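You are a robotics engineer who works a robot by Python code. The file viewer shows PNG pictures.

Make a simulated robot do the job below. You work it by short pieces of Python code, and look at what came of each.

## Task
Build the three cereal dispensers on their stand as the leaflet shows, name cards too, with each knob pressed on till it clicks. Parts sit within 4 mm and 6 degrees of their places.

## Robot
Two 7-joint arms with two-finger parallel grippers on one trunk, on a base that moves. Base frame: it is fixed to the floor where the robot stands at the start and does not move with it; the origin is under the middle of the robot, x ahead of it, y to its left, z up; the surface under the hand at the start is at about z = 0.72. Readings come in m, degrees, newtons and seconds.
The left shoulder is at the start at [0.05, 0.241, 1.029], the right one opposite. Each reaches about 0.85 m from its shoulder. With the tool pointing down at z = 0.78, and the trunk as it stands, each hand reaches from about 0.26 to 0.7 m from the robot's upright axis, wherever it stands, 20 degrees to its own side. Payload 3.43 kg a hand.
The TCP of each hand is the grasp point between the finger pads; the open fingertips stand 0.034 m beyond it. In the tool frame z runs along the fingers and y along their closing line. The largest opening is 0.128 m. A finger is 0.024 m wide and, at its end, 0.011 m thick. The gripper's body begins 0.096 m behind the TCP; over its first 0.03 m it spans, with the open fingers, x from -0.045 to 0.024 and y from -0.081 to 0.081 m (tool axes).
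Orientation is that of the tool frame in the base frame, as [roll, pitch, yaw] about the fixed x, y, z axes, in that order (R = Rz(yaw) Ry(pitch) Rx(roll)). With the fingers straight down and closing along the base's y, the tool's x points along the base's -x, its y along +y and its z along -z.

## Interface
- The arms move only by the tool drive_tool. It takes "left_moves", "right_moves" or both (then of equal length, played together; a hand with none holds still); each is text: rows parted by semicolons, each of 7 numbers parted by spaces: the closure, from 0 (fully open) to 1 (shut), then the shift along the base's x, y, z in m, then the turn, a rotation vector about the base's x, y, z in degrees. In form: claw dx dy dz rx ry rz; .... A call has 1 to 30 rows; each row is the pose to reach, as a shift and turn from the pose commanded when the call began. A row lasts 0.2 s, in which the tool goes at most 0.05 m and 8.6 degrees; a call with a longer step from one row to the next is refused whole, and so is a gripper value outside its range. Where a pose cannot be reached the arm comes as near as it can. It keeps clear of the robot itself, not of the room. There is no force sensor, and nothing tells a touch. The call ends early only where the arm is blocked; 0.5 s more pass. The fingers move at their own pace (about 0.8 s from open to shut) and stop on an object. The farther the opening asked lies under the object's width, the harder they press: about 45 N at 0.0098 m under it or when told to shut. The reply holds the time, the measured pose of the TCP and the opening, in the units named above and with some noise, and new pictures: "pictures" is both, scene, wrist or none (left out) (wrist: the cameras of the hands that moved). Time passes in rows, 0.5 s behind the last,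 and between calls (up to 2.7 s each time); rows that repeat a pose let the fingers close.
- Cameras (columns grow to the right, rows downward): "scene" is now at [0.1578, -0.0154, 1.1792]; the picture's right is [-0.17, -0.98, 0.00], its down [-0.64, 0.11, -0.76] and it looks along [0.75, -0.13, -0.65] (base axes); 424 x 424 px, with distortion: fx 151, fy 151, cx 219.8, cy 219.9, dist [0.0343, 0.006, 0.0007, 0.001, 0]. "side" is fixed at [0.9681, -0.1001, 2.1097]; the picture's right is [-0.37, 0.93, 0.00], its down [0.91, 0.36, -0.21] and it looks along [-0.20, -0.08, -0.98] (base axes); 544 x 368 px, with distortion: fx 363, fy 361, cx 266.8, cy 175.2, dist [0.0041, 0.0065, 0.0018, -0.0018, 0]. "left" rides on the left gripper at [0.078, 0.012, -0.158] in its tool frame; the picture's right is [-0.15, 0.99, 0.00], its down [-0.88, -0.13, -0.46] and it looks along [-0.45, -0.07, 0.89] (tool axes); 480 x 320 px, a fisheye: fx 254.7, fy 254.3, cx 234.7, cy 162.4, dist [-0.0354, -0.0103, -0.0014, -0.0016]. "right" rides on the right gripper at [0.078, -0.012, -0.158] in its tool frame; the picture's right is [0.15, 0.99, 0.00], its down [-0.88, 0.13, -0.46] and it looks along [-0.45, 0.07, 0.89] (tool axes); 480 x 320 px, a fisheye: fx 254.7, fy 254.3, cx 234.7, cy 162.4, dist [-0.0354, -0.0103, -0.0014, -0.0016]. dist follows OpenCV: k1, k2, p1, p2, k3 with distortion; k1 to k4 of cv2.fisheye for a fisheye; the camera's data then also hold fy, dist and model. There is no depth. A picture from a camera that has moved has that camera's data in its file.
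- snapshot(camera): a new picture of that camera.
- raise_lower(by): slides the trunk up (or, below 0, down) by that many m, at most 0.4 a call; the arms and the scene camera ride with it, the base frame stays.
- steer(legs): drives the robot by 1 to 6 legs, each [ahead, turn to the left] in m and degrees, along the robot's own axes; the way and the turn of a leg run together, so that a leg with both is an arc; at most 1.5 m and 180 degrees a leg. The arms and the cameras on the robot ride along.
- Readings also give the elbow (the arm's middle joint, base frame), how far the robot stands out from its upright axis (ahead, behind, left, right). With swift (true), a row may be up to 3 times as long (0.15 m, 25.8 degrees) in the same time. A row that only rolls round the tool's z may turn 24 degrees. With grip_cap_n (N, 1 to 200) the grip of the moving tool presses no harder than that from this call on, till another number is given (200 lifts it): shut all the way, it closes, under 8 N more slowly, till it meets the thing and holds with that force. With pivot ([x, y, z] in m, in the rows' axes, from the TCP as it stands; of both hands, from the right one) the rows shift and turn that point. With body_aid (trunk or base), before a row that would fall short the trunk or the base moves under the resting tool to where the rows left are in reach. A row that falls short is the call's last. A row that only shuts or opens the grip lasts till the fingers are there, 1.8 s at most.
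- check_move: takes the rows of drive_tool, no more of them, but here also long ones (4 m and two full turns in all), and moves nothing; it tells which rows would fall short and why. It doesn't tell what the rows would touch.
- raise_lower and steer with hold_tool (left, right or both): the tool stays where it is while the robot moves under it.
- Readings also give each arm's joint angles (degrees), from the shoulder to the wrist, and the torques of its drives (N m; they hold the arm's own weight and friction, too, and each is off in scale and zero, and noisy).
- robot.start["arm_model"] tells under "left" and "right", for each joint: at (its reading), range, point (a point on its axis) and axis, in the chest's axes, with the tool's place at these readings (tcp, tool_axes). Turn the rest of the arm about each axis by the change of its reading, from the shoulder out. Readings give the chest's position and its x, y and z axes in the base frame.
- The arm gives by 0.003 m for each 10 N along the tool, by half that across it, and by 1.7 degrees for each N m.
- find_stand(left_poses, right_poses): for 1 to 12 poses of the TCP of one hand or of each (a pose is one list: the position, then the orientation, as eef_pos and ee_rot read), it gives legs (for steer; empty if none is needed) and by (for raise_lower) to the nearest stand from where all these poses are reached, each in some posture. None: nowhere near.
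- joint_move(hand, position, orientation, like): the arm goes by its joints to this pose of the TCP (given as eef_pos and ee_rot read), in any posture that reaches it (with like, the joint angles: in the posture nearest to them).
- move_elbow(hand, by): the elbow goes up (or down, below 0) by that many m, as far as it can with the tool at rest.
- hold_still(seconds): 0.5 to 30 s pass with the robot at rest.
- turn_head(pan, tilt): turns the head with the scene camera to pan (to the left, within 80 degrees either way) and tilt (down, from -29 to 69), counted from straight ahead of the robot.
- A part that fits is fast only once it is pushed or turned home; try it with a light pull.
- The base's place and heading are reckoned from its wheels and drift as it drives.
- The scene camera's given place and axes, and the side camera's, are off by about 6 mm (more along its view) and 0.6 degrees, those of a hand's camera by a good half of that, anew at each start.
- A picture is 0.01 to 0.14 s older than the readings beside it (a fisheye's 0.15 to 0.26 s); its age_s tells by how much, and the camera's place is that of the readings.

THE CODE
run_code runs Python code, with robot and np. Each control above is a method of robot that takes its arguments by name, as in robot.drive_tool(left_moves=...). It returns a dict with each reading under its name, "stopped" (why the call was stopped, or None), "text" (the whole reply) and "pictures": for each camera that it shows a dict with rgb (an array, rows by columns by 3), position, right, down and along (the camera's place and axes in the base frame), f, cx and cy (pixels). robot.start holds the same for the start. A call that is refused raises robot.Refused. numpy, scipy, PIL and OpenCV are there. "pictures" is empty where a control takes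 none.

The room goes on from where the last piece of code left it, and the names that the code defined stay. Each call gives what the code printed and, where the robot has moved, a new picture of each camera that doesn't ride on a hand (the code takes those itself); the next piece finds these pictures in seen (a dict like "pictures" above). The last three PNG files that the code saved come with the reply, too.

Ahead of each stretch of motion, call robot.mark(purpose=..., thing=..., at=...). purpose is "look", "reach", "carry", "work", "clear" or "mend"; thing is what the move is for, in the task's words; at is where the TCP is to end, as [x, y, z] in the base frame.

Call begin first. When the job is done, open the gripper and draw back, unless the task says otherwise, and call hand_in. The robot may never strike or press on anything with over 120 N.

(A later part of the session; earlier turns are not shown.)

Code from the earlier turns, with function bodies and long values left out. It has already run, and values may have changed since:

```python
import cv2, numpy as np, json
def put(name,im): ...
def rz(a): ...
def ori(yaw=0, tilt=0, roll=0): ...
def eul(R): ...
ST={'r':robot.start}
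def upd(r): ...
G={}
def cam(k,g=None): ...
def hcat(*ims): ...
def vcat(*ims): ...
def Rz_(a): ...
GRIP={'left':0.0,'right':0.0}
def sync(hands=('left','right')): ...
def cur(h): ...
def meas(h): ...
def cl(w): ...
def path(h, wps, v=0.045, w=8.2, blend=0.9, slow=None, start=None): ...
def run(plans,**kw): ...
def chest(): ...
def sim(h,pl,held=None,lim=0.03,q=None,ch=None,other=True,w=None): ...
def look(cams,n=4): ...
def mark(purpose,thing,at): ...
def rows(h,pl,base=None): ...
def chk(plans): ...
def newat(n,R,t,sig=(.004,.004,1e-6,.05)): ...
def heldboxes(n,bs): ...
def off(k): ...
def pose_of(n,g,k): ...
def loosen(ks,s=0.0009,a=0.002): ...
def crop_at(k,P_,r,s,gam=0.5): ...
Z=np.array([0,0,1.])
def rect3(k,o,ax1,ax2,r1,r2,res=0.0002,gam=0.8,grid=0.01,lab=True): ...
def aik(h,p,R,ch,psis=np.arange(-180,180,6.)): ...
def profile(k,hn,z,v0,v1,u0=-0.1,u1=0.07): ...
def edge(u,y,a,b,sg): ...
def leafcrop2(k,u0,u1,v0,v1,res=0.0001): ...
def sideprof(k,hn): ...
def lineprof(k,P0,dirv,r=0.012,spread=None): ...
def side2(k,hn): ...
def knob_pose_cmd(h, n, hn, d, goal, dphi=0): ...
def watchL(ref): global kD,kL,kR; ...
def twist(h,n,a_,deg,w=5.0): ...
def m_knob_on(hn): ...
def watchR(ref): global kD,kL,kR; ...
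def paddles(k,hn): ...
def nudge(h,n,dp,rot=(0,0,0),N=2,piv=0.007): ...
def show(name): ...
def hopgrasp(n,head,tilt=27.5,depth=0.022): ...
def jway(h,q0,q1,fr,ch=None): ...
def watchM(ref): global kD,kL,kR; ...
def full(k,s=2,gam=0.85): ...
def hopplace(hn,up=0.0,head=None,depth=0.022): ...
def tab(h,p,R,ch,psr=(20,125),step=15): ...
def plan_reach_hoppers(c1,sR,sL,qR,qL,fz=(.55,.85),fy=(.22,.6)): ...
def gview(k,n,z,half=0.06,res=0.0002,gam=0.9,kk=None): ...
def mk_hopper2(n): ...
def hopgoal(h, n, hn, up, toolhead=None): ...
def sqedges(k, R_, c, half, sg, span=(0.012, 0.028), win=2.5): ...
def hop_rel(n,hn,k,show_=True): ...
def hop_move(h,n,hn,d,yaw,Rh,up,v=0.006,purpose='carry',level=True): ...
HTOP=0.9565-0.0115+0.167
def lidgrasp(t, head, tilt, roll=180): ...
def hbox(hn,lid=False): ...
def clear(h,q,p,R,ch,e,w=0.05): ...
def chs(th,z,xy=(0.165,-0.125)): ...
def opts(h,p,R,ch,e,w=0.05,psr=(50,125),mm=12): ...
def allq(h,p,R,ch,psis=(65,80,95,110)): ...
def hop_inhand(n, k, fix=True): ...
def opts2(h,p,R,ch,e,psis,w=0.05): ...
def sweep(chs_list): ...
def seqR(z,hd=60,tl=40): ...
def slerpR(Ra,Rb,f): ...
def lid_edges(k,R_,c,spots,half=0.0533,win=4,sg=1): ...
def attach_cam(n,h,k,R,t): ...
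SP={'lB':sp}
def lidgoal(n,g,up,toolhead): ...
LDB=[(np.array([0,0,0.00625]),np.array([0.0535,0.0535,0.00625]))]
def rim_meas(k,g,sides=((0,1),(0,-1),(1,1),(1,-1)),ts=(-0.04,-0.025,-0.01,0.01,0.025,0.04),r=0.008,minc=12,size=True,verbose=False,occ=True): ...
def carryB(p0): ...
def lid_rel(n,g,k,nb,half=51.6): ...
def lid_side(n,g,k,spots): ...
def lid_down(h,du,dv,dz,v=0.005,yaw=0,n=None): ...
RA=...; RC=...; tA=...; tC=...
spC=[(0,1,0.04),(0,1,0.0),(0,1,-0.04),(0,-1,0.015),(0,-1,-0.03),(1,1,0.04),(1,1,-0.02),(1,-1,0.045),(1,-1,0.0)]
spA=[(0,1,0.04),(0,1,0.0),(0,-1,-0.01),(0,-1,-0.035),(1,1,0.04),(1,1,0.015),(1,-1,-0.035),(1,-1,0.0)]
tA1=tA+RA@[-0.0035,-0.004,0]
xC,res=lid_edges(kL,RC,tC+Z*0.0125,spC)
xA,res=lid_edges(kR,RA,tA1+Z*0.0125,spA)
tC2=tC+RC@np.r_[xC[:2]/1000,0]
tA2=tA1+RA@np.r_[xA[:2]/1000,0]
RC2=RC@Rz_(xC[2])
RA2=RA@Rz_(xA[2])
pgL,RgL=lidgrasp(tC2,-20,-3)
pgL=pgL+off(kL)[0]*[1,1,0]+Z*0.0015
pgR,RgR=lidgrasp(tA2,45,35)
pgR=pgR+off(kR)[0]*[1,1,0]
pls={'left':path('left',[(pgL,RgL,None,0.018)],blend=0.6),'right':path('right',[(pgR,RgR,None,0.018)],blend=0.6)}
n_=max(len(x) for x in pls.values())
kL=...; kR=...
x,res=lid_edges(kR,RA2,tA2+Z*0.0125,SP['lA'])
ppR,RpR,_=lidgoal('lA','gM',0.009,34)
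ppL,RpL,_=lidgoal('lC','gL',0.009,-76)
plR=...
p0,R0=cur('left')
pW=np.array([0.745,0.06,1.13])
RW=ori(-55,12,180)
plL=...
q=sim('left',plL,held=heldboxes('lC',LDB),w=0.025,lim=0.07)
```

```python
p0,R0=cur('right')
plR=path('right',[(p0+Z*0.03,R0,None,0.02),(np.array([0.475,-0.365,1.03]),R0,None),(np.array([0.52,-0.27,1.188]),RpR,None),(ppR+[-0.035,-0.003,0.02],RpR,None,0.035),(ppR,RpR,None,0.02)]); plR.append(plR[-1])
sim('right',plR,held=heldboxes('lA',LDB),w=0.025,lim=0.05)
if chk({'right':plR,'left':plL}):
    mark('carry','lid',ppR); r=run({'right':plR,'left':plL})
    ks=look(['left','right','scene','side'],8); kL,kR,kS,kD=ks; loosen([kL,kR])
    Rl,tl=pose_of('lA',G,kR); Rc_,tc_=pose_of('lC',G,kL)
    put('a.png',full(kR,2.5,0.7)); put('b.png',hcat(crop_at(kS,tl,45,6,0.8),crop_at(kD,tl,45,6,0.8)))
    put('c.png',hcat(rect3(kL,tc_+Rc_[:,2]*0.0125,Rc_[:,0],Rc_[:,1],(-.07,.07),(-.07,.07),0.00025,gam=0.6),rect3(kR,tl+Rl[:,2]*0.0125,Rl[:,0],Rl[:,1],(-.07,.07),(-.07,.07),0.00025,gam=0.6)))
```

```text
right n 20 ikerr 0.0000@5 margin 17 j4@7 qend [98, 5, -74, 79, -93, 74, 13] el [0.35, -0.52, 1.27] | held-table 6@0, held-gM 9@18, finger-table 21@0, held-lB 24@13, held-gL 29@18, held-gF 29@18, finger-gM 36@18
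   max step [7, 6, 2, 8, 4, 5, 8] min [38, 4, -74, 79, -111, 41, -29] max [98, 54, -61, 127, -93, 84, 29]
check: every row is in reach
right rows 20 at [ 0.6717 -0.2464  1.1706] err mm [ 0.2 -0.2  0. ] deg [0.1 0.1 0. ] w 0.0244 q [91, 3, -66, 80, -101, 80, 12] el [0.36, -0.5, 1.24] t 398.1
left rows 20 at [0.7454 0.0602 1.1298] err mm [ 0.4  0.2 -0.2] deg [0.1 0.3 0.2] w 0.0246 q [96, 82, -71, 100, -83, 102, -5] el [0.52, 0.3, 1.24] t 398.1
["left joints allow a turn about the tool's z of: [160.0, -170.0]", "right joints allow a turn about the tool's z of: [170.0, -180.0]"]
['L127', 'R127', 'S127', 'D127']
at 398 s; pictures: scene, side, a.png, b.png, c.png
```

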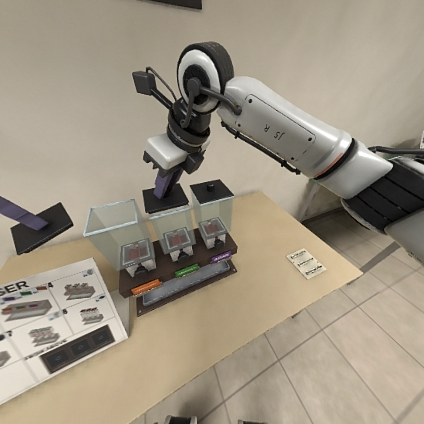

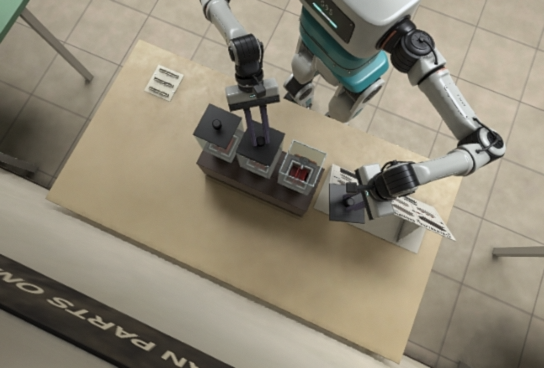

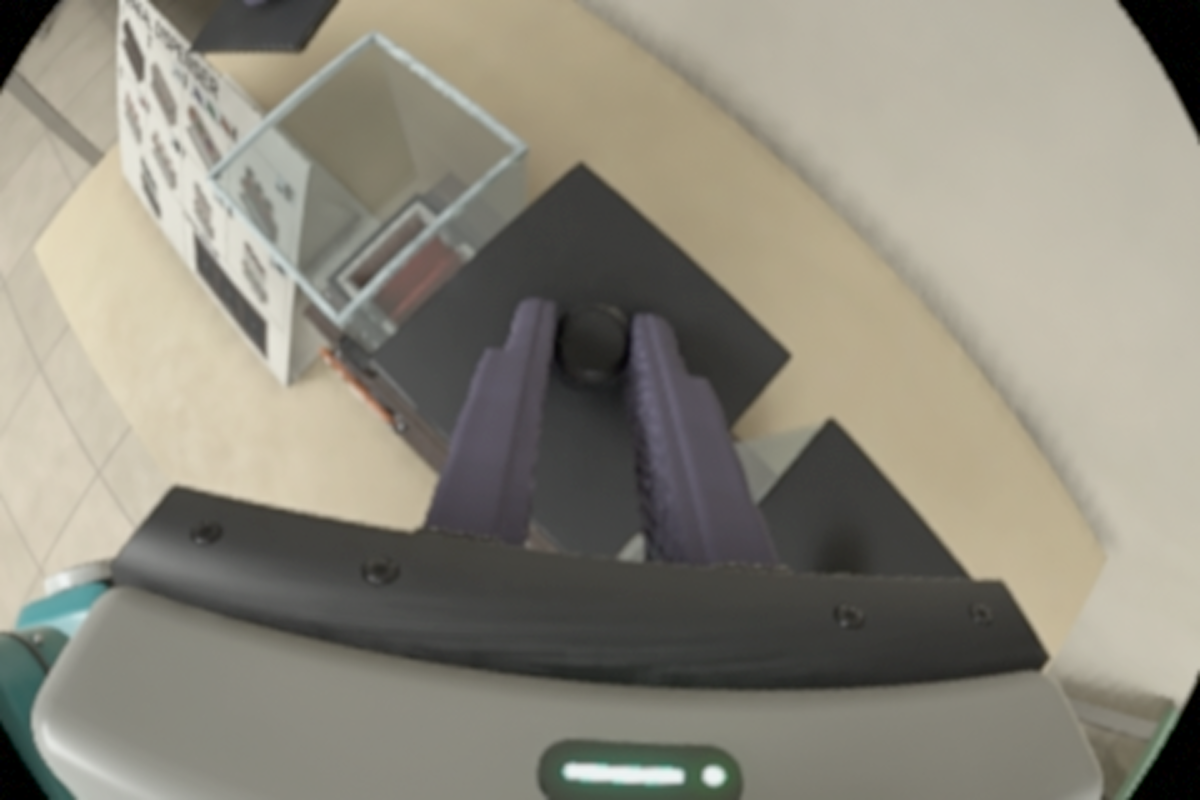

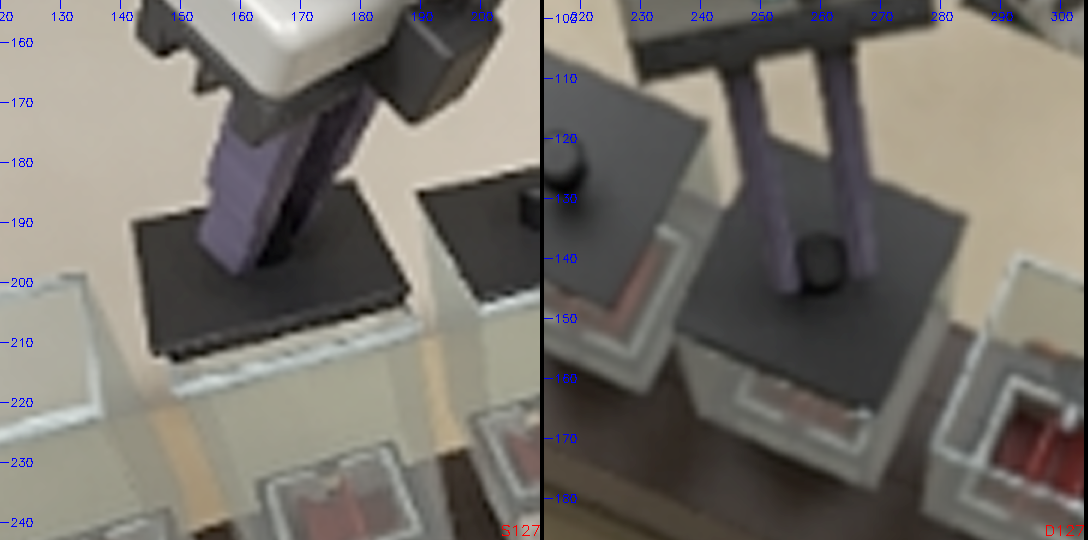

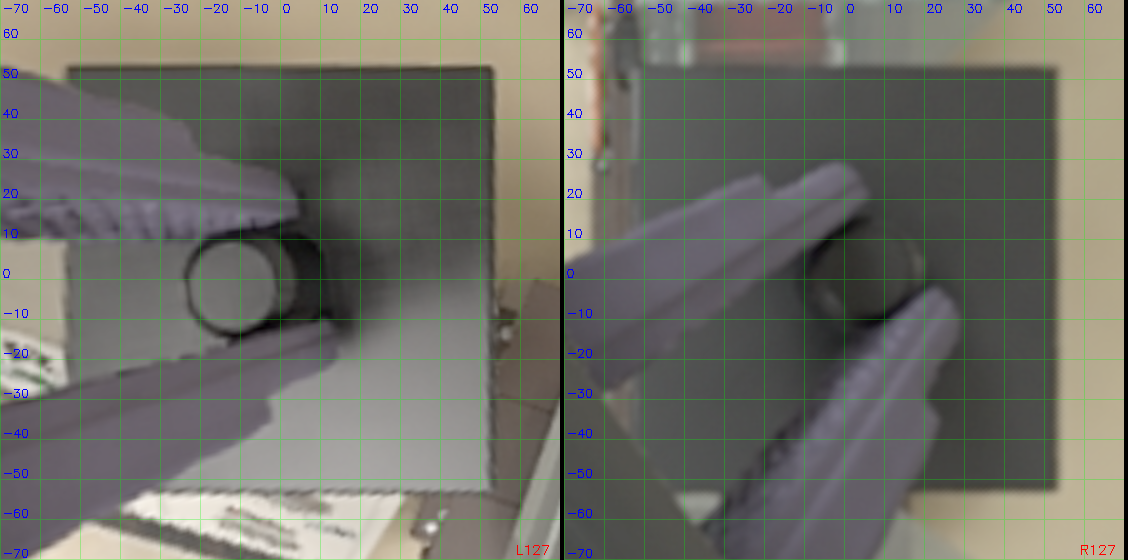

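```python
out,yaw,Rl=lid_rel('lA','gM',kR,'gL')
RB,tBb=pose_of('lB',G,None); RM,tM=pose_of('gM',G,None); Rl,tl=pose_of('lA',G,kR); print('lid by camera pose rel gM',(RM.T@(tl-tM)*1000).round(1))
for nm,ax,z in(('+v',1,0.0065),('+u',0,0.0125)):
    o=[]
    for t in((0.045,0.03,0.015) if ax==1 else (0.045,0.02,-0.01)):
        u,cc=lineprof(kR,tBb+Z*z+RB[:,ax]*0.0533+RB[:,1-ax]*t,RB[:,ax],0.009,RB[:,1-ax]*0.003); o.append(edge(u,cc.mean(1),-6,6,1))
    print('lB',nm,o)
c=lid_side('lA','gM',kD,[(0,-1,0.045),(0,-1,0.035),(0,-1,-0.045),(0,-1,0.0),(1,-1,0.04),(1,-1,-0.04),(1,1,-0.04),(1,1,-0.02),(1,1,0.03),(0,1,-0.04),(0,1,0.0),(0,1,0.03)])
print('lB in side',lid_edges(kD,RB,tBb+Z*0.0115,[(0,-1,0.0),(0,-1,0.015),(0,-1,-0.042),(1,-1,0.04),(1,-1,0.025),(1,-1,-0.035),(1,1,-0.025),(1,1,-0.015),(0,1,-0.04),(0,1,-0.025)],win=5))
print('rims scene',rim_meas(kS,'gL'),rim_meas('S124','gL'),rim_meas('S124','gM'),'side',rim_meas(kD,'gL'))
put('a.png',hcat(rect3(kD,c,RM[:,0],RM[:,1],(-.07,.08),(-.1,.1),0.0003,gam=0.7),rect3(kS,np.r_[tM[:2],HTOP]-RM[:,0]*0.053,-RM[:,1],Z,(-.1,.1),(-.04,.06),0.00025,gam=0.7)))
```

```text
R127 lid foot rel rim: plain [-0.2  1.4  8.9] scaled [-0.3  0.8  9.9] yaw -0.29 axis [-0.0018 -0.0018  1.    ] (array([-2.86, -2.45,  0.26, -0.71]), 23, 0.1)
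lid by camera pose rel gM [ -2.4  -1.1 175.9]
lB +v [-3.6, -3.6, -3.9]
lB +u [-2.6, -2.6, -2.3]
D127 lid centre rel hopper [1.41 0.72 0.02 1.69] yaw 0.93 [-1.7 -1.1 -0.3  2.8 -2.4  2.8  0.7  0.1 -0.5 -1.1  0.3  0.5] foot height 8.9
lB in side (array([ 1.3619,  0.6088, -0.0055,  0.2993]), array([ 0.2, -0.7,  0.6, -0. , -0.5,  0.4, -0. , -0.1,  0.2, -0. ]))
rims scene (array([-2.58, -1.1 ,  0.5 , -0.37]), 15, 0.14) (array([-1.69, -0.  ,  0.43, -0.21]), 23, 0.1) (array([-2.  , -0.01,  0.16, -0.42]), 21, 0.15) side (array([-0.16, -0.  ,  0.25, -0.51]), 24, 0.23)
at 398 s; pictures: a.png
```

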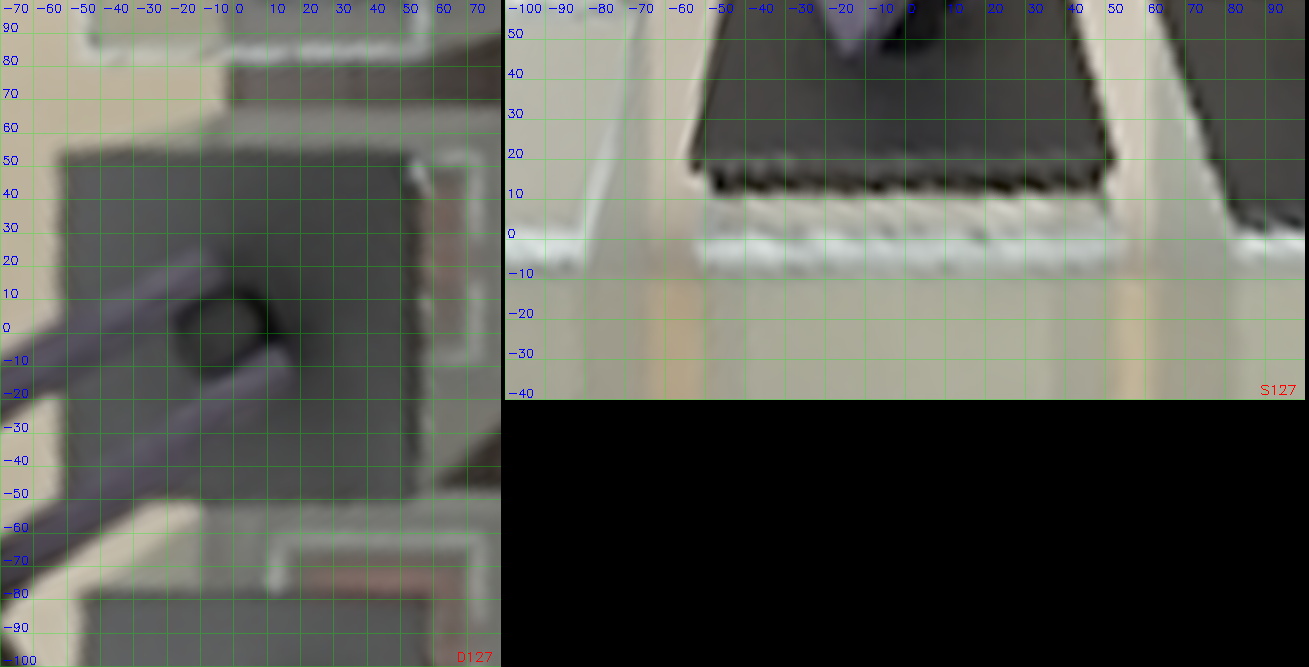

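```python
lid_down('right',0.0,-0.0015,-0.008,yaw=0.2,n='lA')
ks=look(['right','scene','side'],8); kR,kS,kD=ks
out,yaw,Rl=lid_rel('lA','gM',kR,'gL')
SPM=[(0,-1,0.045),(0,-1,0.035),(0,-1,-0.045),(1,-1,-0.04),(1,-1,-0.03),(1,1,-0.04),(1,1,-0.02),(1,1,0.03),(0,1,-0.04),(0,1,0.0),(0,1,0.03)]
c=lid_side('lA','gM',kD,SPM)
put('a.png',hcat(rect3(kD,c,RM[:,0],RM[:,1],(-.07,.08),(-.1,.1),0.0003,gam=0.7),rect3(kS,np.r_[tM[:2],HTOP]-RM[:,0]*0.053,-RM[:,1],Z,(-.1,.1),(-.04,.06),0.00025,gam=0.7)))
```

```text
right rows 5 at [ 0.672  -0.2482  1.1634] err mm [ 0.5 -0.5  0.8] deg [ 0.1 -0.1  0.3] w 0.0244 q [90, 3, -66, 80, -101, 79, 12] el [0.36, -0.51, 1.23] t 399.3
["right joints allow a turn about the tool's z of: [170.0, -180.0]"]
moved [ 0.4 -1.8 -7.2] F [ 2.5  2.3 -1.4]
['R128', 'S128', 'D128']
R128 lid foot rel rim: plain [-0.2 -0.4  2.8] scaled [-0.3 -0.7  3.2] yaw -0.06 axis [-0.0006 -0.0021  1.    ] (array([-1.98, -1.  ,  0.53, -0.6 ]), 22, 0.18)
D128 lid centre rel hopper [ 1.42 -0.77  0.01  0.88] yaw 0.71 [-1.  -1.3 -1.   2.6  0.8  1.9  0.5  0.9 -1.3 -1.  -1. ] foot height 2.8
at 399 s; pictures: scene, side, a.png
```

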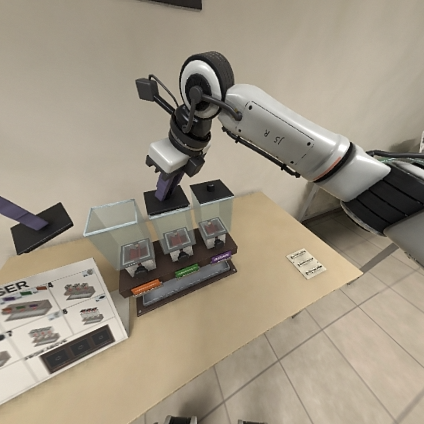

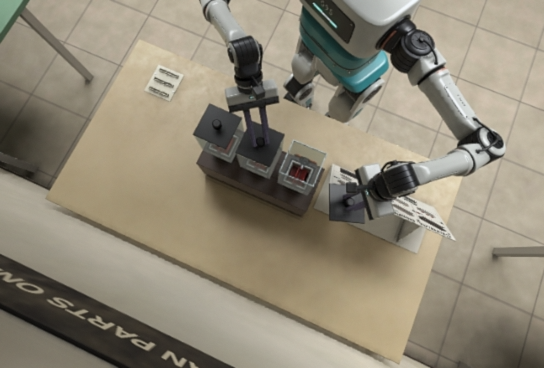

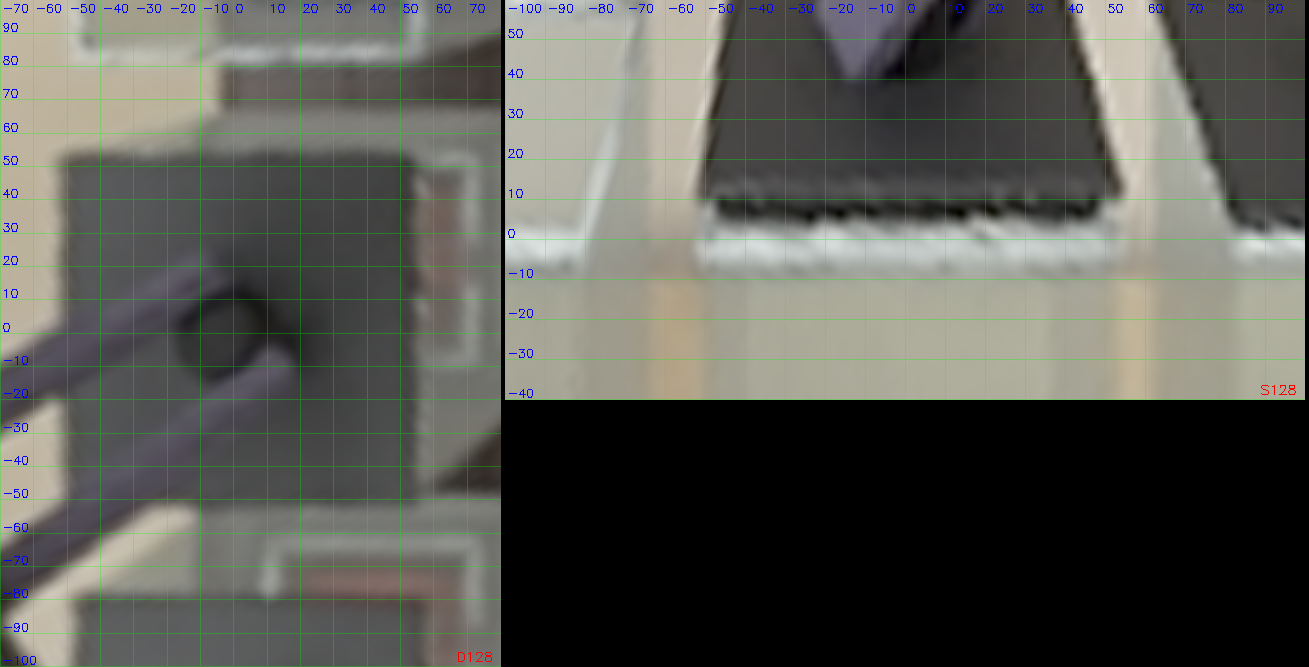

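```python
lid_down('right',0.0,0.0001,-0.0112,v=0.004,n='lA')
ks=look(['right','scene','side'],8); kR,kS,kD=ks
out,yaw,Rl=lid_rel('lA','gM',kR,'gL'); Rl,tl=pose_of('lA',G,kR); print(lid_edges(kR,Rl,tl+Rl[:,2]*0.0125,[s for s in SP['lA'] if s[:2]!=(0,-1)]+[(0,-1,-0.032)]))
put('a.png',hcat(rect3(kR,tl+Rl[:,2]*0.0125,Rl[:,0],Rl[:,1],(-.07,.07),(-.07,.07),0.0003,gam=0.6),rect3(kS,np.r_[tM[:2],HTOP]-RM[:,0]*0.053,-RM[:,1],Z,(-.1,.1),(-.04,.06),0.00025,gam=0.7)))
```

```text
right rows 6 at [ 0.6712 -0.2473  1.1538] err mm [-0.3  0.3  2.4] deg [ 0.1 -0.2  0.2] w 0.0244 q [90, 3, -66, 81, -102, 79, 12] el [0.36, -0.51, 1.23] t 400.6
["right joints allow a turn about the tool's z of: [170.0, -180.0]"]
moved [-0.8  0.9 -9.6] F [-2.3 -1.7 -4.8]
['R129', 'S129', 'D129']
R129 lid foot rel rim: plain [ 0.1  0.4 -6.9] scaled [ 0.1  0.2 -6.5] yaw 0.02 axis [-0.0027 -0.001   1.    ] (array([-2.08, -2.65,  0.41, -0.58]), 23, 0.15)
(array([ 0.3835, -0.0391,  0.0045,  0.0111]), array([-0.2, -0.2, -0.3, -0.1,  0.2,  0.5,  0.2,  0. ,  0.5, -0.7]))
at 401 s; pictures: scene, side, a.png
```

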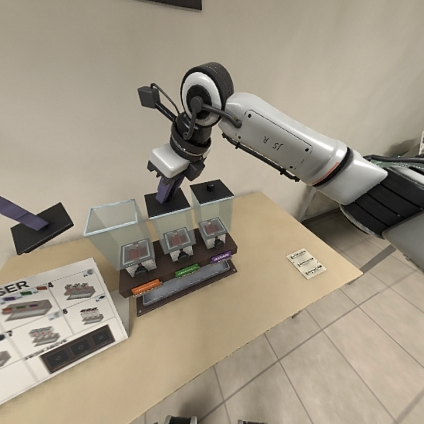

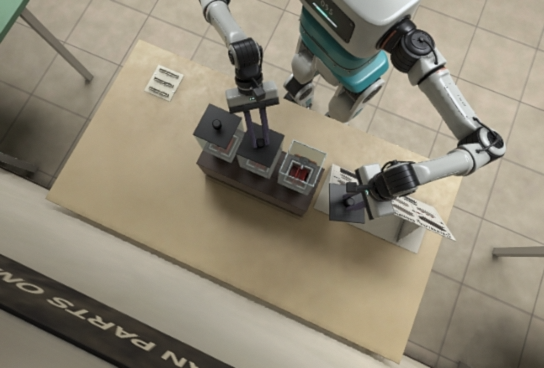

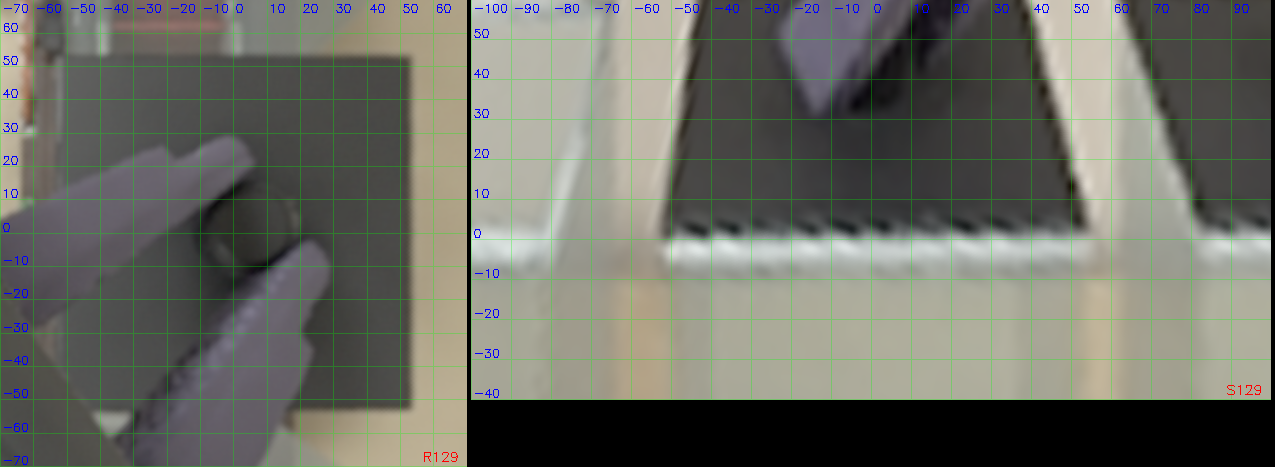

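```python
newat('lA',RM,np.r_[tM[:2],HTOP-0.0065],sig=(.001,.001,.001,.01))
p0,R0=cur('right'); g0=GRIP['right']; wo=cl(0.05); GRIP['right']=wo; dd=R0[:,2]; pE=np.array([0.50,-0.40,1.17])
plR=[(p0,R0,wo)]+path('right',[(p0-dd*0.03+Z*0.012,R0,None,0.02),(p0-dd*0.035+Z*0.02+np.array([-0.06,-0.025,0]),R0,None,0.035),(pE,R0,cl(0.08),0.04)],blend=0.6); GRIP['right']=g0
q=sim('right',plR,lim=0.05)
if chk({'right':plR}):
    mark('clear','lid',pE); r=run({'right':plR})
Rc_,tc_=pose_of('lC',G,'L127'); spL=[(0,1,0.045),(0,1,0.02),(0,1,-0.02),(0,-1,0.005),(0,-1,-0.005),(1,1,0.045),(1,1,0.0),(1,1,-0.045),(1,-1,0.02),(1,-1,-0.02)]
print(lid_edges('L127',Rc_,tc_+Rc_[:,2]*0.0125,spL))
ppL,RpL,_=lidgoal('lC','gL',0.009,-76); p0,R0=cur('left')
plL=path('left',[(np.array([0.725,0.02,1.182]),ori(-66,10,180),None,0.03),(ppL+[0.005,0.035,0.012],ori(-75,2,180),None,0.03),(ppL,RpL,None,0.015)]); plL.append(plL[-1])
sim('left',plL,held=heldboxes('lC',LDB),w=0.025,lim=0.05); print(robot.check_move(left_moves=rows('left',plL))['text'])
```

```text
right n 11 ikerr 0.0000@0 margin 27 j4@10 qend [91, 46, -63, 117, -83, 79, 10] el [0.18, -0.66, 1.24] | finger-lA -1@0, finger-gM 16@0, finger-lB 40@0, finger-gF 45@0, finger-gL 50@0
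   max step [2, 7, 1, 7, 2, 1, 3] min [90, 3, -68, 81, -102, 78, 10] max [96, 46, -63, 117, -83, 81, 19]
check: every row is in reach
right rows 11 at [ 0.4981 -0.3984  1.1698] err mm [-1.9  1.6 -0.2] deg [ 0.1 -0.1  0.2] w 0.0796 q [82, 42, -52, 118, -87, 88, 11] el [0.2, -0.65, 1.2] t 403.7
["right joints allow a turn about the tool's z of: [160.0, -180.0]"]
(array([ 0.1461, -0.2087,  0.0061,  0.7437]), array([-0.2, -0.5,  1.3,  0.3,  0.3, -0.6, -0.1,  0.1, -0. , -0.6]))
left n 12 ikerr 0.0000@4 margin 2 j6@5 qend [116, 49, -93, 92, -72, 109, -1] el [0.6, 0.16, 1.32] | held-gL 9@10, held-lA 27@10, held-gM 29@10, finger-gL 37@10
   max step [3, 5, 3, 1, 2, 3, 2] min [96, 49, -93, 92, -83, 102, -7] max [116, 82, -71, 100, -72, 113, 0]
every row is in reach
at 404 s; pictures: scene, side
```

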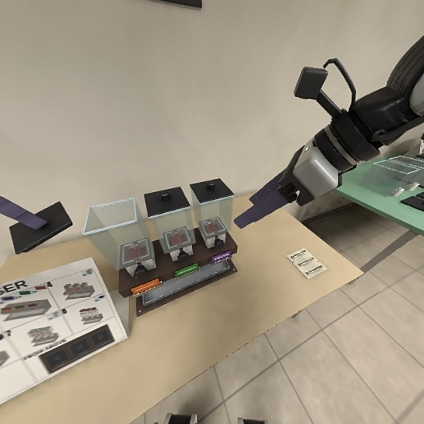

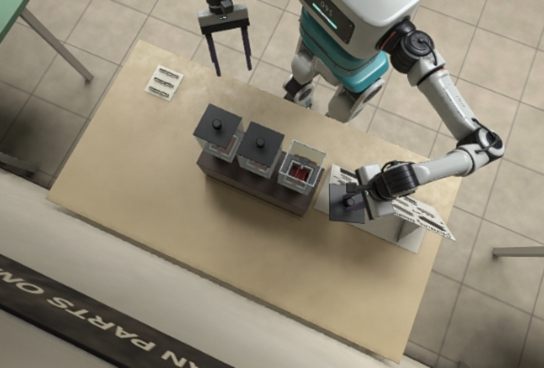

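```python
ch=chest(); qL=np.array(ST['r']['left_joint angles']); print(qL,ST['r']['left_elbow'])
for psi in(75,80,84,88):
    Q,EL,PS=aik('left',*cur('left'),ch,np.array([psi],float))
    if len(Q):
        i=np.argmin(np.abs(Q-qL).sum(1)); print(psi,Q[i].round(),EL[i].round(3)); sim('left',plL,lim=0.0,w=0.025,q=Q[i])
plL2=path('left',[(np.array([0.72,0.015,1.178]),ori(-68,14,180),None,0.03),(ppL+[0.003,0.03,0.012],ori(-75,5,180),None,0.03),(ppL,RpL,None,0.015)]); plL2.append(plL2[-1])
sim('left',plL2,held=heldboxes('lC',LDB),w=0.025,lim=0.05);
```

```text
[ 96.   81.5 -70.9 100.2 -83.1 102.5  -5.1] [0.5248, 0.3003, 1.2376]
75 [102.  82. -78. 100. -82. 101.  -5.] [0.522 0.295 1.24 ]
left n 12 ikerr 0.0000@4 margin 4 j6@5 qend [118, 49, -95, 92, -71, 108, -1] el [0.6, 0.16, 1.32] | 
   max step [2, 5, 3, 1, 2, 3, 2] min [102, 49, -95, 92, -82, 101, -7] max [118, 82, -77, 100, -71, 111, -1]
80 [ 129.   82. -108.  100.  -79.   98.   -6.] [0.516 0.299 1.258]
left n 12 ikerr 0.0000@4 margin 10 j6@6 qend [124, 48, -104, 92, -67, 104, -3] el [0.59, 0.16, 1.34] | 
   max step [1, 5, 2, 1, 2, 2, 1] min [124, 48, -108, 92, -79, 98, -8] max [129, 82, -100, 100, -67, 105, -3]
84 [ 147.   80. -128.  100.  -77.   94.   -7.] [0.51  0.3   1.272]
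left n 12 ikerr 0.0000@11 margin 13 j6@11 qend [127, 48, -107, 92, -66, 102, -3] el [0.59, 0.16, 1.35] | 
   max step [4, 5, 5, 1, 2, 2, 1] min [127, 48, -128, 92, -77, 94, -9] max [147, 80, -107, 100, -66, 102, -3]
88 [ 158.   78. -142.  100.  -74.   91.   -8.] [0.505 0.301 1.287]
left n 12 ikerr 0.0000@0 margin 13 j6@11 qend [128, 48, -109, 92, -65, 102, -4] el [0.58, 0.16, 1.35] | 
   max step [7, 5, 8, 1, 2, 2, 1] min [128, 48, -142, 92, -75, 91, -10] max [158, 79, -109, 100, -65, 102, -4]
left n 12 ikerr 0.0000@6 margin 3 j6@8 qend [116, 49, -92, 92, -72, 110, 0] el [0.6, 0.16, 1.32] | held-gL 9@10, held-lA 27@10, held-gM 29@10, finger-gL 36@5
   max step [2, 5, 3, 2, 2, 2, 2] min [96, 49, -92, 92, -83, 102, -8] max [116, 82, -70, 101, -72, 112, 0]
at 404 s; pictures: none, as the robot has not moved
```

```python
mark('carry','lid',ppL); r=upd(robot.move_elbow(hand='left',by=0.022)); print(r['stopped'],r['left_joint angles'],r['left_elbow'],((meas('left')[0]-cur('left')[0])*1000).round(1)); sync()
plL=path('left',[(np.array([0.725,0.02,1.182]),ori(-66,10,180),None,0.03),(ppL+[0.005,0.035,0.012],ori(-75,2,180),None,0.03),(ppL,RpL,None,0.015)]); plL.append(plL[-1])
sim('left',plL,held=heldboxes('lC',LDB),w=0.025,lim=0.05)
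if chk({'left':plL}):
    r=run({'left':plL})
    ks=look(['left','scene','side'],8); kL,kS,kD=ks; loosen([kL])
    Rl,tl=pose_of('lC',G,kL); RL_,tL=pose_of('gL',G,None)
    put('a.png',full(kL,2.5,0.7))
    put('b.png',hcat(rect3(kL,np.r_[tL[:2],HTOP],RL_[:,0],RL_[:,1],(-.075,.075),(-.11,.07),0.0003,gam=0.7),rect3(kS,np.r_[tL[:2],HTOP]-RL_[:,0]*0.053,-RL_[:,1],Z,(-.1,.1),(-.04,.06),0.00025,gam=0.7)))
```

```text
None [121.2, 82.4, -99.8, 100.8, -80.5, 97.8, -5.8] [0.5191, 0.3038, 1.2589] [0.7 0.4 0.1]
left n 12 ikerr 0.0000@4 margin 9 j6@6 qend [122, 48, -102, 92, -69, 104, -2] el [0.59, 0.16, 1.34] | held-gL 9@10, held-lA 27@10, held-gM 29@10, finger-gL 37@10
   max step [1, 5, 2, 1, 2, 3, 1] min [120, 48, -102, 92, -80, 98, -8] max [122, 82, -95, 101, -69, 106, -2]
check: every row is in reach
left rows 12 at [ 0.6906 -0.1023  1.1749] err mm [0.  1.  0.9] deg [ 0.1  0.3 -0.2] w 0.0247 q [119, 49, -98, 93, -70, 106, -2] el [0.6, 0.17, 1.33] t 407.8
["left joints allow a turn about the tool's z of: [170.0, -190.0]"]
['L130', 'S130', 'D130']
at 408 s; pictures: scene, side, a.png, b.png
```

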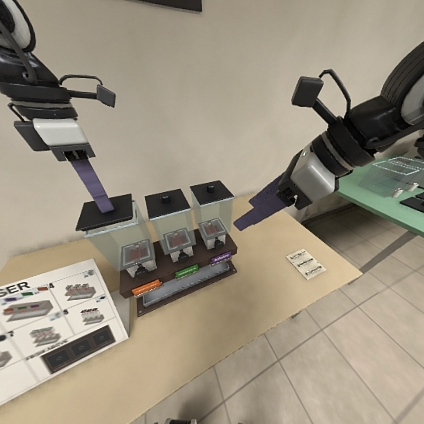

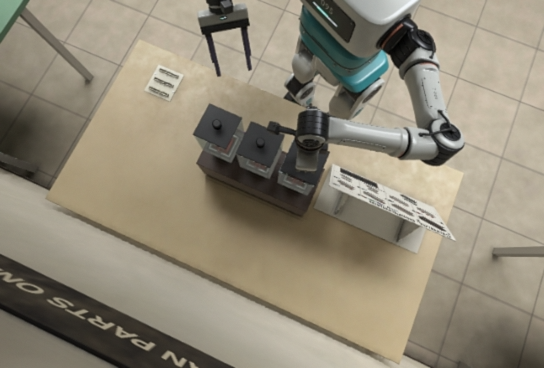

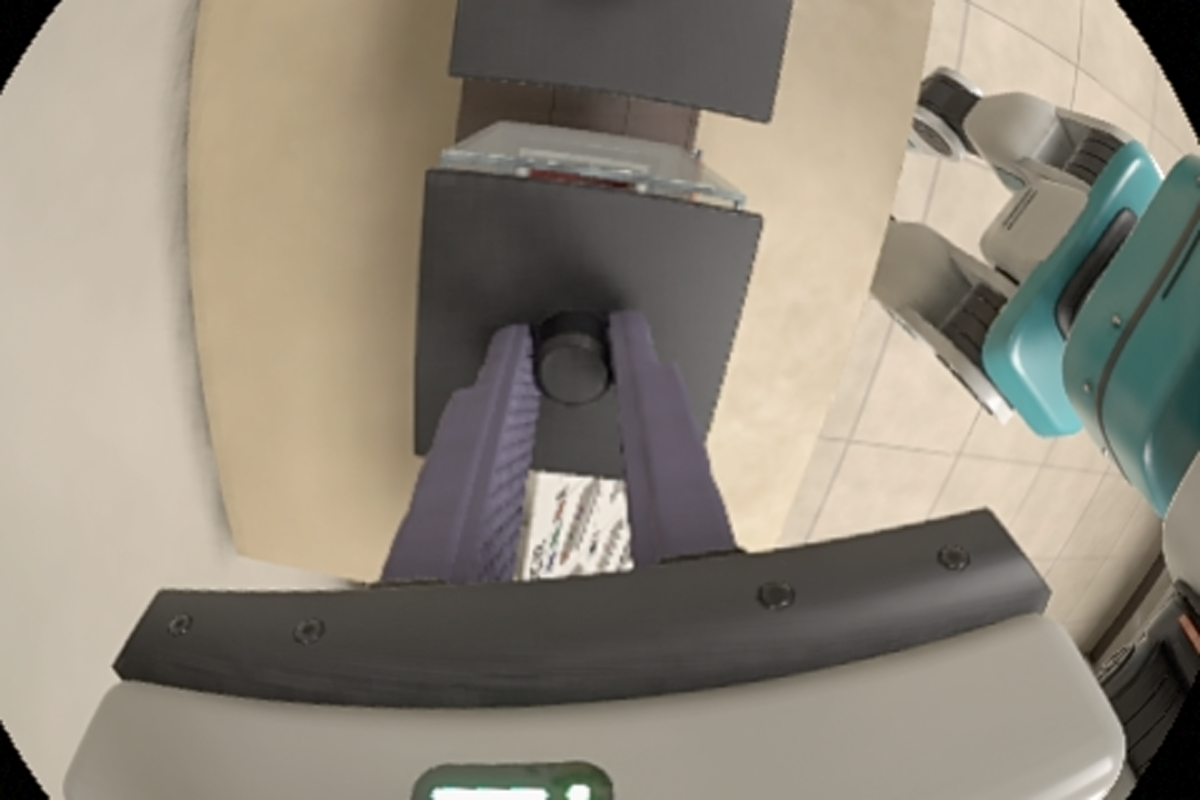

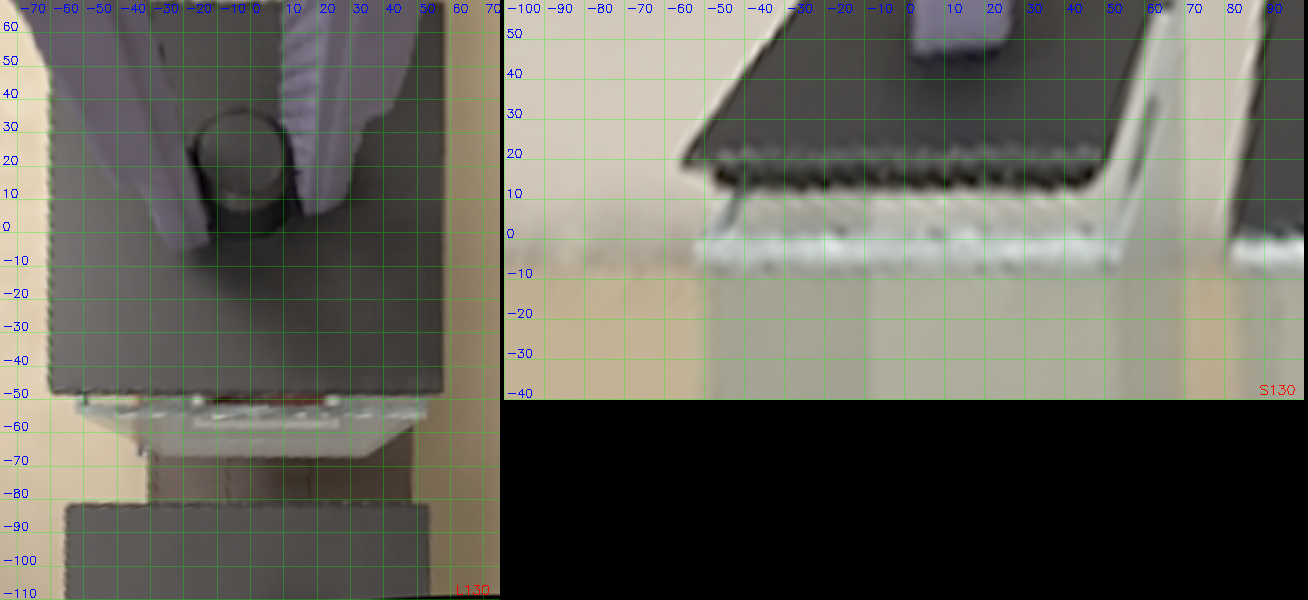

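```python
def lidL():
    Rl,tl=pose_of('lC',G,kL); top=np.r_[tL[:2],HTOP]
    print('lid by camera pose',(RL_.T@(tl-top)*1000).round(1),'yaw',round((np.degrees(np.arctan2((RL_.T@Rl)[1,0],(RL_.T@Rl)[0,0]))+45)%90-45,2),'axis',(RL_.T@Rl[:,2]).round(4),'cam',(RL_.T@(cam(kL)['position']-top)*1000).round(0))
    print('in hand',lid_edges(kL,Rl,tl+Rl[:,2]*0.0125,spL))
    for t in(-0.045,-0.03,0.03,0.045):
        u,cc=lineprof(kL,top-RL_[:,1]*0.0515+RL_[:,0]*t,RL_[:,1],0.009,RL_[:,0]*0.005); print(t,[(round(a-51.5),int(b)) for a,b in zip(u[::10],cc[::10,2])])
    o=[]
    for s in(1,-1):
        u,cc=lineprof(kL,top-RL_[:,1]*0.0528+RL_[:,0]*s*0.053,RL_[:,0]*s,0.008,RL_[:,1]*0.0008); y=cc[:,2]-cc[:,0]; o.append(edge(u,y,-5,5,-1))
    print('rim ends',o,'centre u',(o[0]-o[1])/2)
    RA_,tA_=pose_of('lA',G,None); print('middle lid',lid_edges(kL,RA_,tA_+Z*0.0125,[(1,1,0.04),(1,1,0.0),(1,1,-0.04),(0,1,0.045),(0,1,0.025),(0,-1,0.045),(0,-1,0.025)]))
lidL()
put('a.png',rect3(kL,np.r_[tL[:2],HTOP],RL_[:,0],RL_[:,1],(-.065,.065),(-.09,-.035),0.0001,gam=0.8))
```

```text
lid by camera pose [0.1 1.5 8.2] yaw -0.22 axis [0.0052 0.0013 1.    ] cam [ 11. -84. 215.]
in hand (array([ 0.0179, -0.1425,  0.    ,  0.5127]), array([-0.1,  0.2,  0.2,  0.2,  0. , -0.2,  0. , -0.1, -0.1, -0.2]))
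-0.045 [(-60, 142), (-60, 139), (-59, 136), (-58, 131), (-57, 127), (-56, 127), (-55, 124), (-54, 120), (-53, 115), (-52, 111), (-51, 125), (-50, 117), (-49, 63), (-48, 47), (-47, 67), (-46, 67), (-45, 67), (-44, 68)]
-0.03 [(-60, 90), (-60, 90), (-59, 89), (-58, 89), (-57, 90), (-56, 105), (-55, 120), (-54, 96), (-53, 82), (-52, 78), (-51, 79), (-50, 76), (-49, 46), (-48, 41), (-47, 58), (-46, 61), (-45, 60), (-44, 59)]
0.03 [(-60, 89), (-60, 89), (-59, 93), (-58, 94), (-57, 95), (-56, 102), (-55, 101), (-54, 84), (-53, 79), (-52, 84), (-51, 90), (-50, 77), (-49, 41), (-48, 24), (-47, 35), (-46, 35), (-45, 35), (-44, 34)]
0.045 [(-60, 53), (-60, 61), (-59, 70), (-58, 77), (-57, 82), (-56, 109), (-55, 118), (-54, 100), (-53, 90), (-52, 81), (-51, 84), (-50, 74), (-49, 34), (-48, 25), (-47, 34), (-46, 36), (-45, 35), (-44, 34)]
rim ends [0.1, -0.5] centre u 0.3
middle lid (array([ 0.2625, -0.0417,  0.0125, -0.025 ]), array([ 0.1, -0.1,  0.1, -0.1,  0.1, -0.1,  0.1]))
at 408 s; pictures: a.png
```

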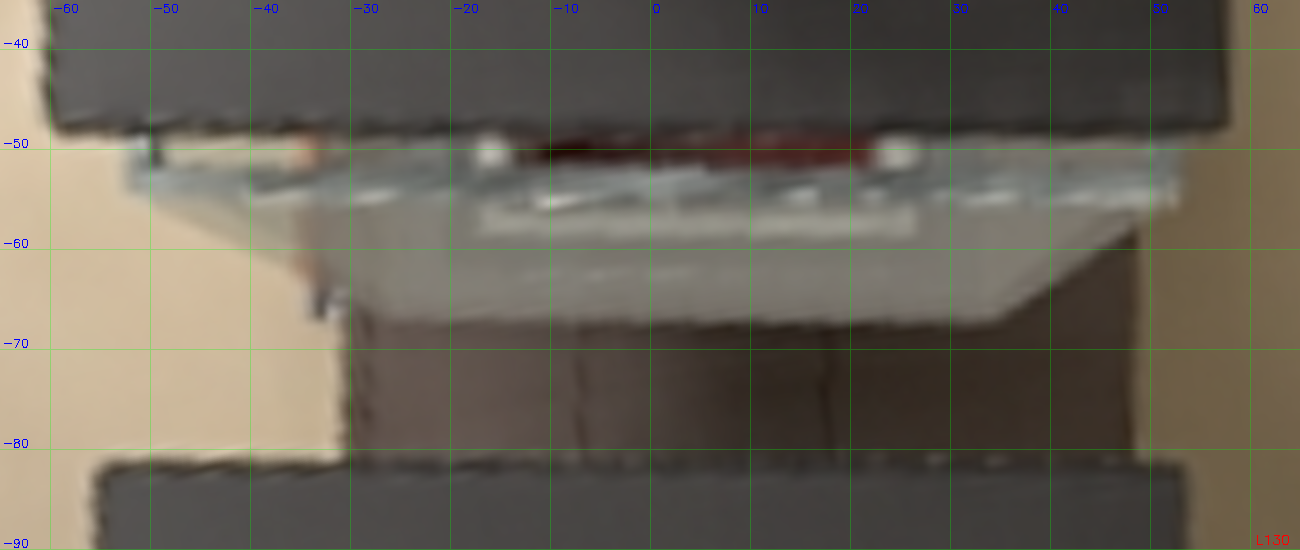

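```python
lid_down('left',0.0002,-0.0034,-0.006,n='lC')
ks=look(['left','scene'],8); kL,kS=ks; lidL()
put('a.png',vcat(rect3(kL,np.r_[tL[:2],HTOP],RL_[:,0],RL_[:,1],(-.065,.065),(-.09,-.035),0.00013,gam=0.8),rect3(kS,np.r_[tL[:2],HTOP]-RL_[:,0]*0.053,-RL_[:,1],Z,(-.1,.1),(-.03,.04),0.0002,gam=0.7)))
```

```text
left rows 5 at [ 0.69   -0.1071  1.1696] err mm [-0.7 -0.4  1.6] deg [ 0.1  0.2 -0.2] w 0.0247 q [118, 49, -98, 93, -70, 106, -1] el [0.6, 0.16, 1.33] t 409.0
["left joints allow a turn about the tool's z of: [170.0, -180.0]"]
moved [-0.4 -4.8 -5.3] F [-1.1  2.1  1.3]
['L131', 'S131']
lid by camera pose [ 0.5 -3.   4.9] yaw -0.22 axis [ 0.0052 -0.0001  1.    ] cam [ 11. -89. 211.]
in hand (array([-0.0733, -0.1297, -0.0004,  0.4485]), array([ 0. , -0.1,  0.1,  0.1, -0. , -0.1,  0.1, -0. ,  0. , -0.1]))
-0.045 [(-60, 146), (-60, 143), (-59, 139), (-58, 133), (-57, 130), (-56, 138), (-55, 112), (-54, 57), (-53, 53), (-52, 68), (-51, 68), (-50, 68), (-49, 69), (-48, 69), (-47, 70), (-46, 69), (-45, 70), (-44, 70)]
-0.03 [(-60, 94), (-60, 94), (-59, 94), (-58, 94), (-57, 95), (-56, 122), (-55, 136), (-54, 68), (-53, 43), (-52, 59), (-51, 61), (-50, 60), (-49, 60), (-48, 60), (-47, 61), (-46, 61), (-45, 61), (-44, 61)]
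0.03 [(-60, 97), (-60, 97), (-59, 97), (-58, 97), (-57, 99), (-56, 114), (-55, 98), (-54, 44), (-53, 25), (-52, 36), (-51, 37), (-50, 36), (-49, 35), (-48, 34), (-47, 33), (-46, 33), (-45, 32), (-44, 32)]
0.045 [(-60, 68), (-60, 75), (-59, 82), (-58, 85), (-57, 90), (-56, 118), (-55, 101), (-54, 39), (-53, 27), (-52, 36), (-51, 37), (-50, 36), (-49, 35), (-48, 33), (-47, 32), (-46, 32), (-45, 32), (-44, 32)]
rim ends [4.1, 4.6] centre u -0.25
middle lid (array([-0.8653, -2.125 , -0.0297,  0.525 ]), array([-0.8,  1.3, -0.5, -0.3,  0.3,  0.3, -0.3]))
at 409 s; pictures: scene, side, a.png
```

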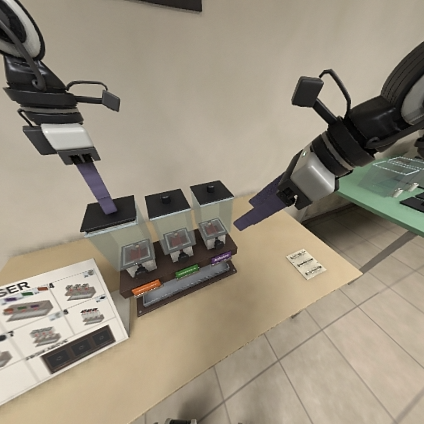

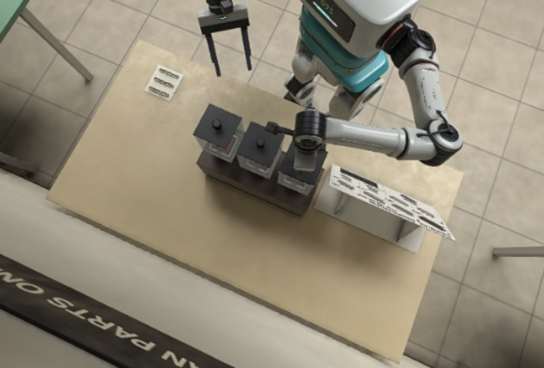

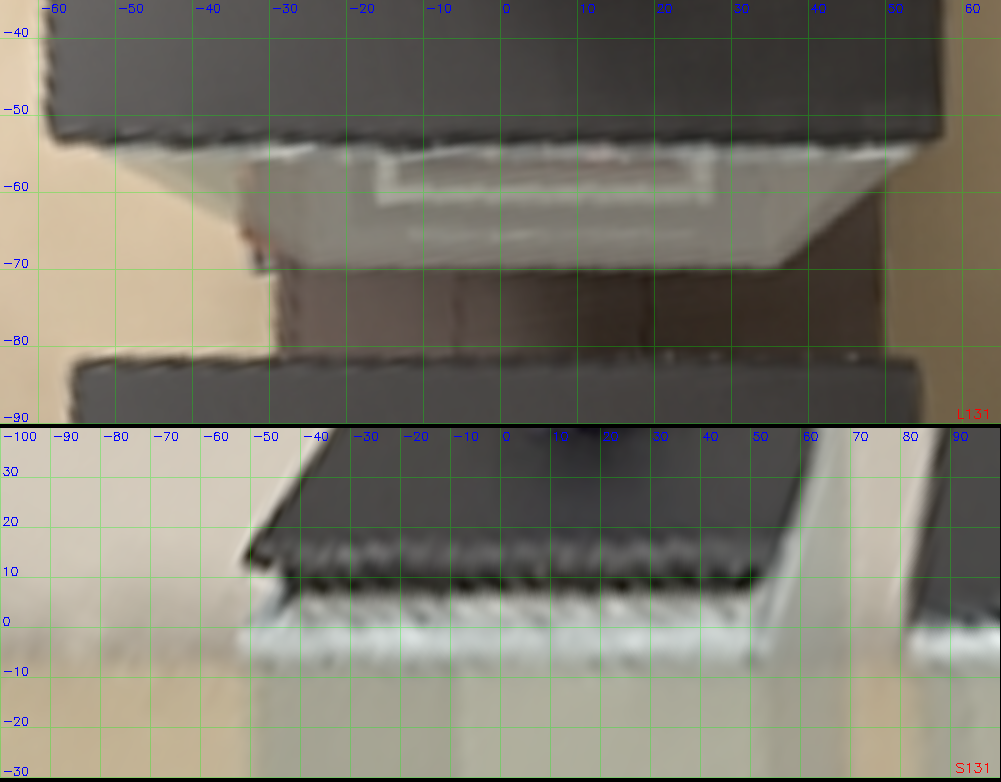

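```python
lid_down('left',0.0,0.0004,-0.012,v=0.004,n='lC')
ks=look(['left','scene'],8); kL,kS=ks; lidL()
put('a.png',vcat(rect3(kL,np.r_[tL[:2],HTOP],RL_[:,0],RL_[:,1],(-.065,.065),(-.09,-.035),0.00013,gam=0.8),rect3(kS,np.r_[tL[:2],HTOP]-RL_[:,0]*0.053,-RL_[:,1],Z,(-.1,.1),(-.03,.04),0.0002,gam=0.7)))
```

```text
left rows 6 at [ 0.689  -0.1048  1.1561] err mm [-1.7  1.5  0.1] deg [-0.1 -0.  -0.2] w 0.0247 q [117, 50, -98, 94, -71, 104, -1] el [0.6, 0.17, 1.32] t 410.3
["left joints allow a turn about the tool's z of: [170.0, -180.0]"]
moved [ -1.1   2.3 -13.5] F [-0.5  0.  -2.4]
['L132', 'S132']
lid by camera pose [ 0.3 -0.6 -6.6] yaw -0.13 axis [-0.     -0.0011  1.    ] cam [ 10. -87. 200.]
in hand (array([-0.1249, -0.1296,  0.0005,  0.4478]), array([-0.1, -0. ,  0.2,  0.1, -0.1, -0.1,  0.1,  0. ,  0. , -0.1]))
-0.045 [(-60, 149), (-60, 147), (-59, 145), (-58, 141), (-57, 136), (-56, 131), (-55, 132), (-54, 83), (-53, 48), (-52, 66), (-51, 70), (-50, 70), (-49, 71), (-48, 71), (-47, 72), (-46, 72), (-45, 72), (-44, 72)]
-0.03 [(-60, 98), (-60, 96), (-59, 97), (-58, 97), (-57, 96), (-56, 97), (-55, 109), (-54, 79), (-53, 43), (-52, 57), (-51, 63), (-50, 62), (-49, 62), (-48, 62), (-47, 63), (-46, 63), (-45, 63), (-44, 63)]
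0.03 [(-60, 92), (-60, 96), (-59, 97), (-58, 96), (-57, 97), (-56, 98), (-55, 105), (-54, 74), (-53, 26), (-52, 35), (-51, 38), (-50, 37), (-49, 36), (-48, 35), (-47, 33), (-46, 33), (-45, 32), (-44, 32)]
0.045 [(-60, 59), (-60, 66), (-59, 73), (-58, 78), (-57, 83), (-56, 86), (-55, 105), (-54, 76), (-53, 27), (-52, 31), (-51, 38), (-50, 37), (-49, 36), (-48, 33), (-47, 32), (-46, 33), (-45, 32), (-44, 32)]
rim ends [1.3, 1.7] centre u -0.19999999999999996
middle lid (array([-0.9278, -0.5   , -0.0322,  0.3   ]), array([-0.9,  1.4, -0.5, -0.5,  0.5,  0.3, -0.3]))
at 410 s; pictures: scene, side, a.png
```

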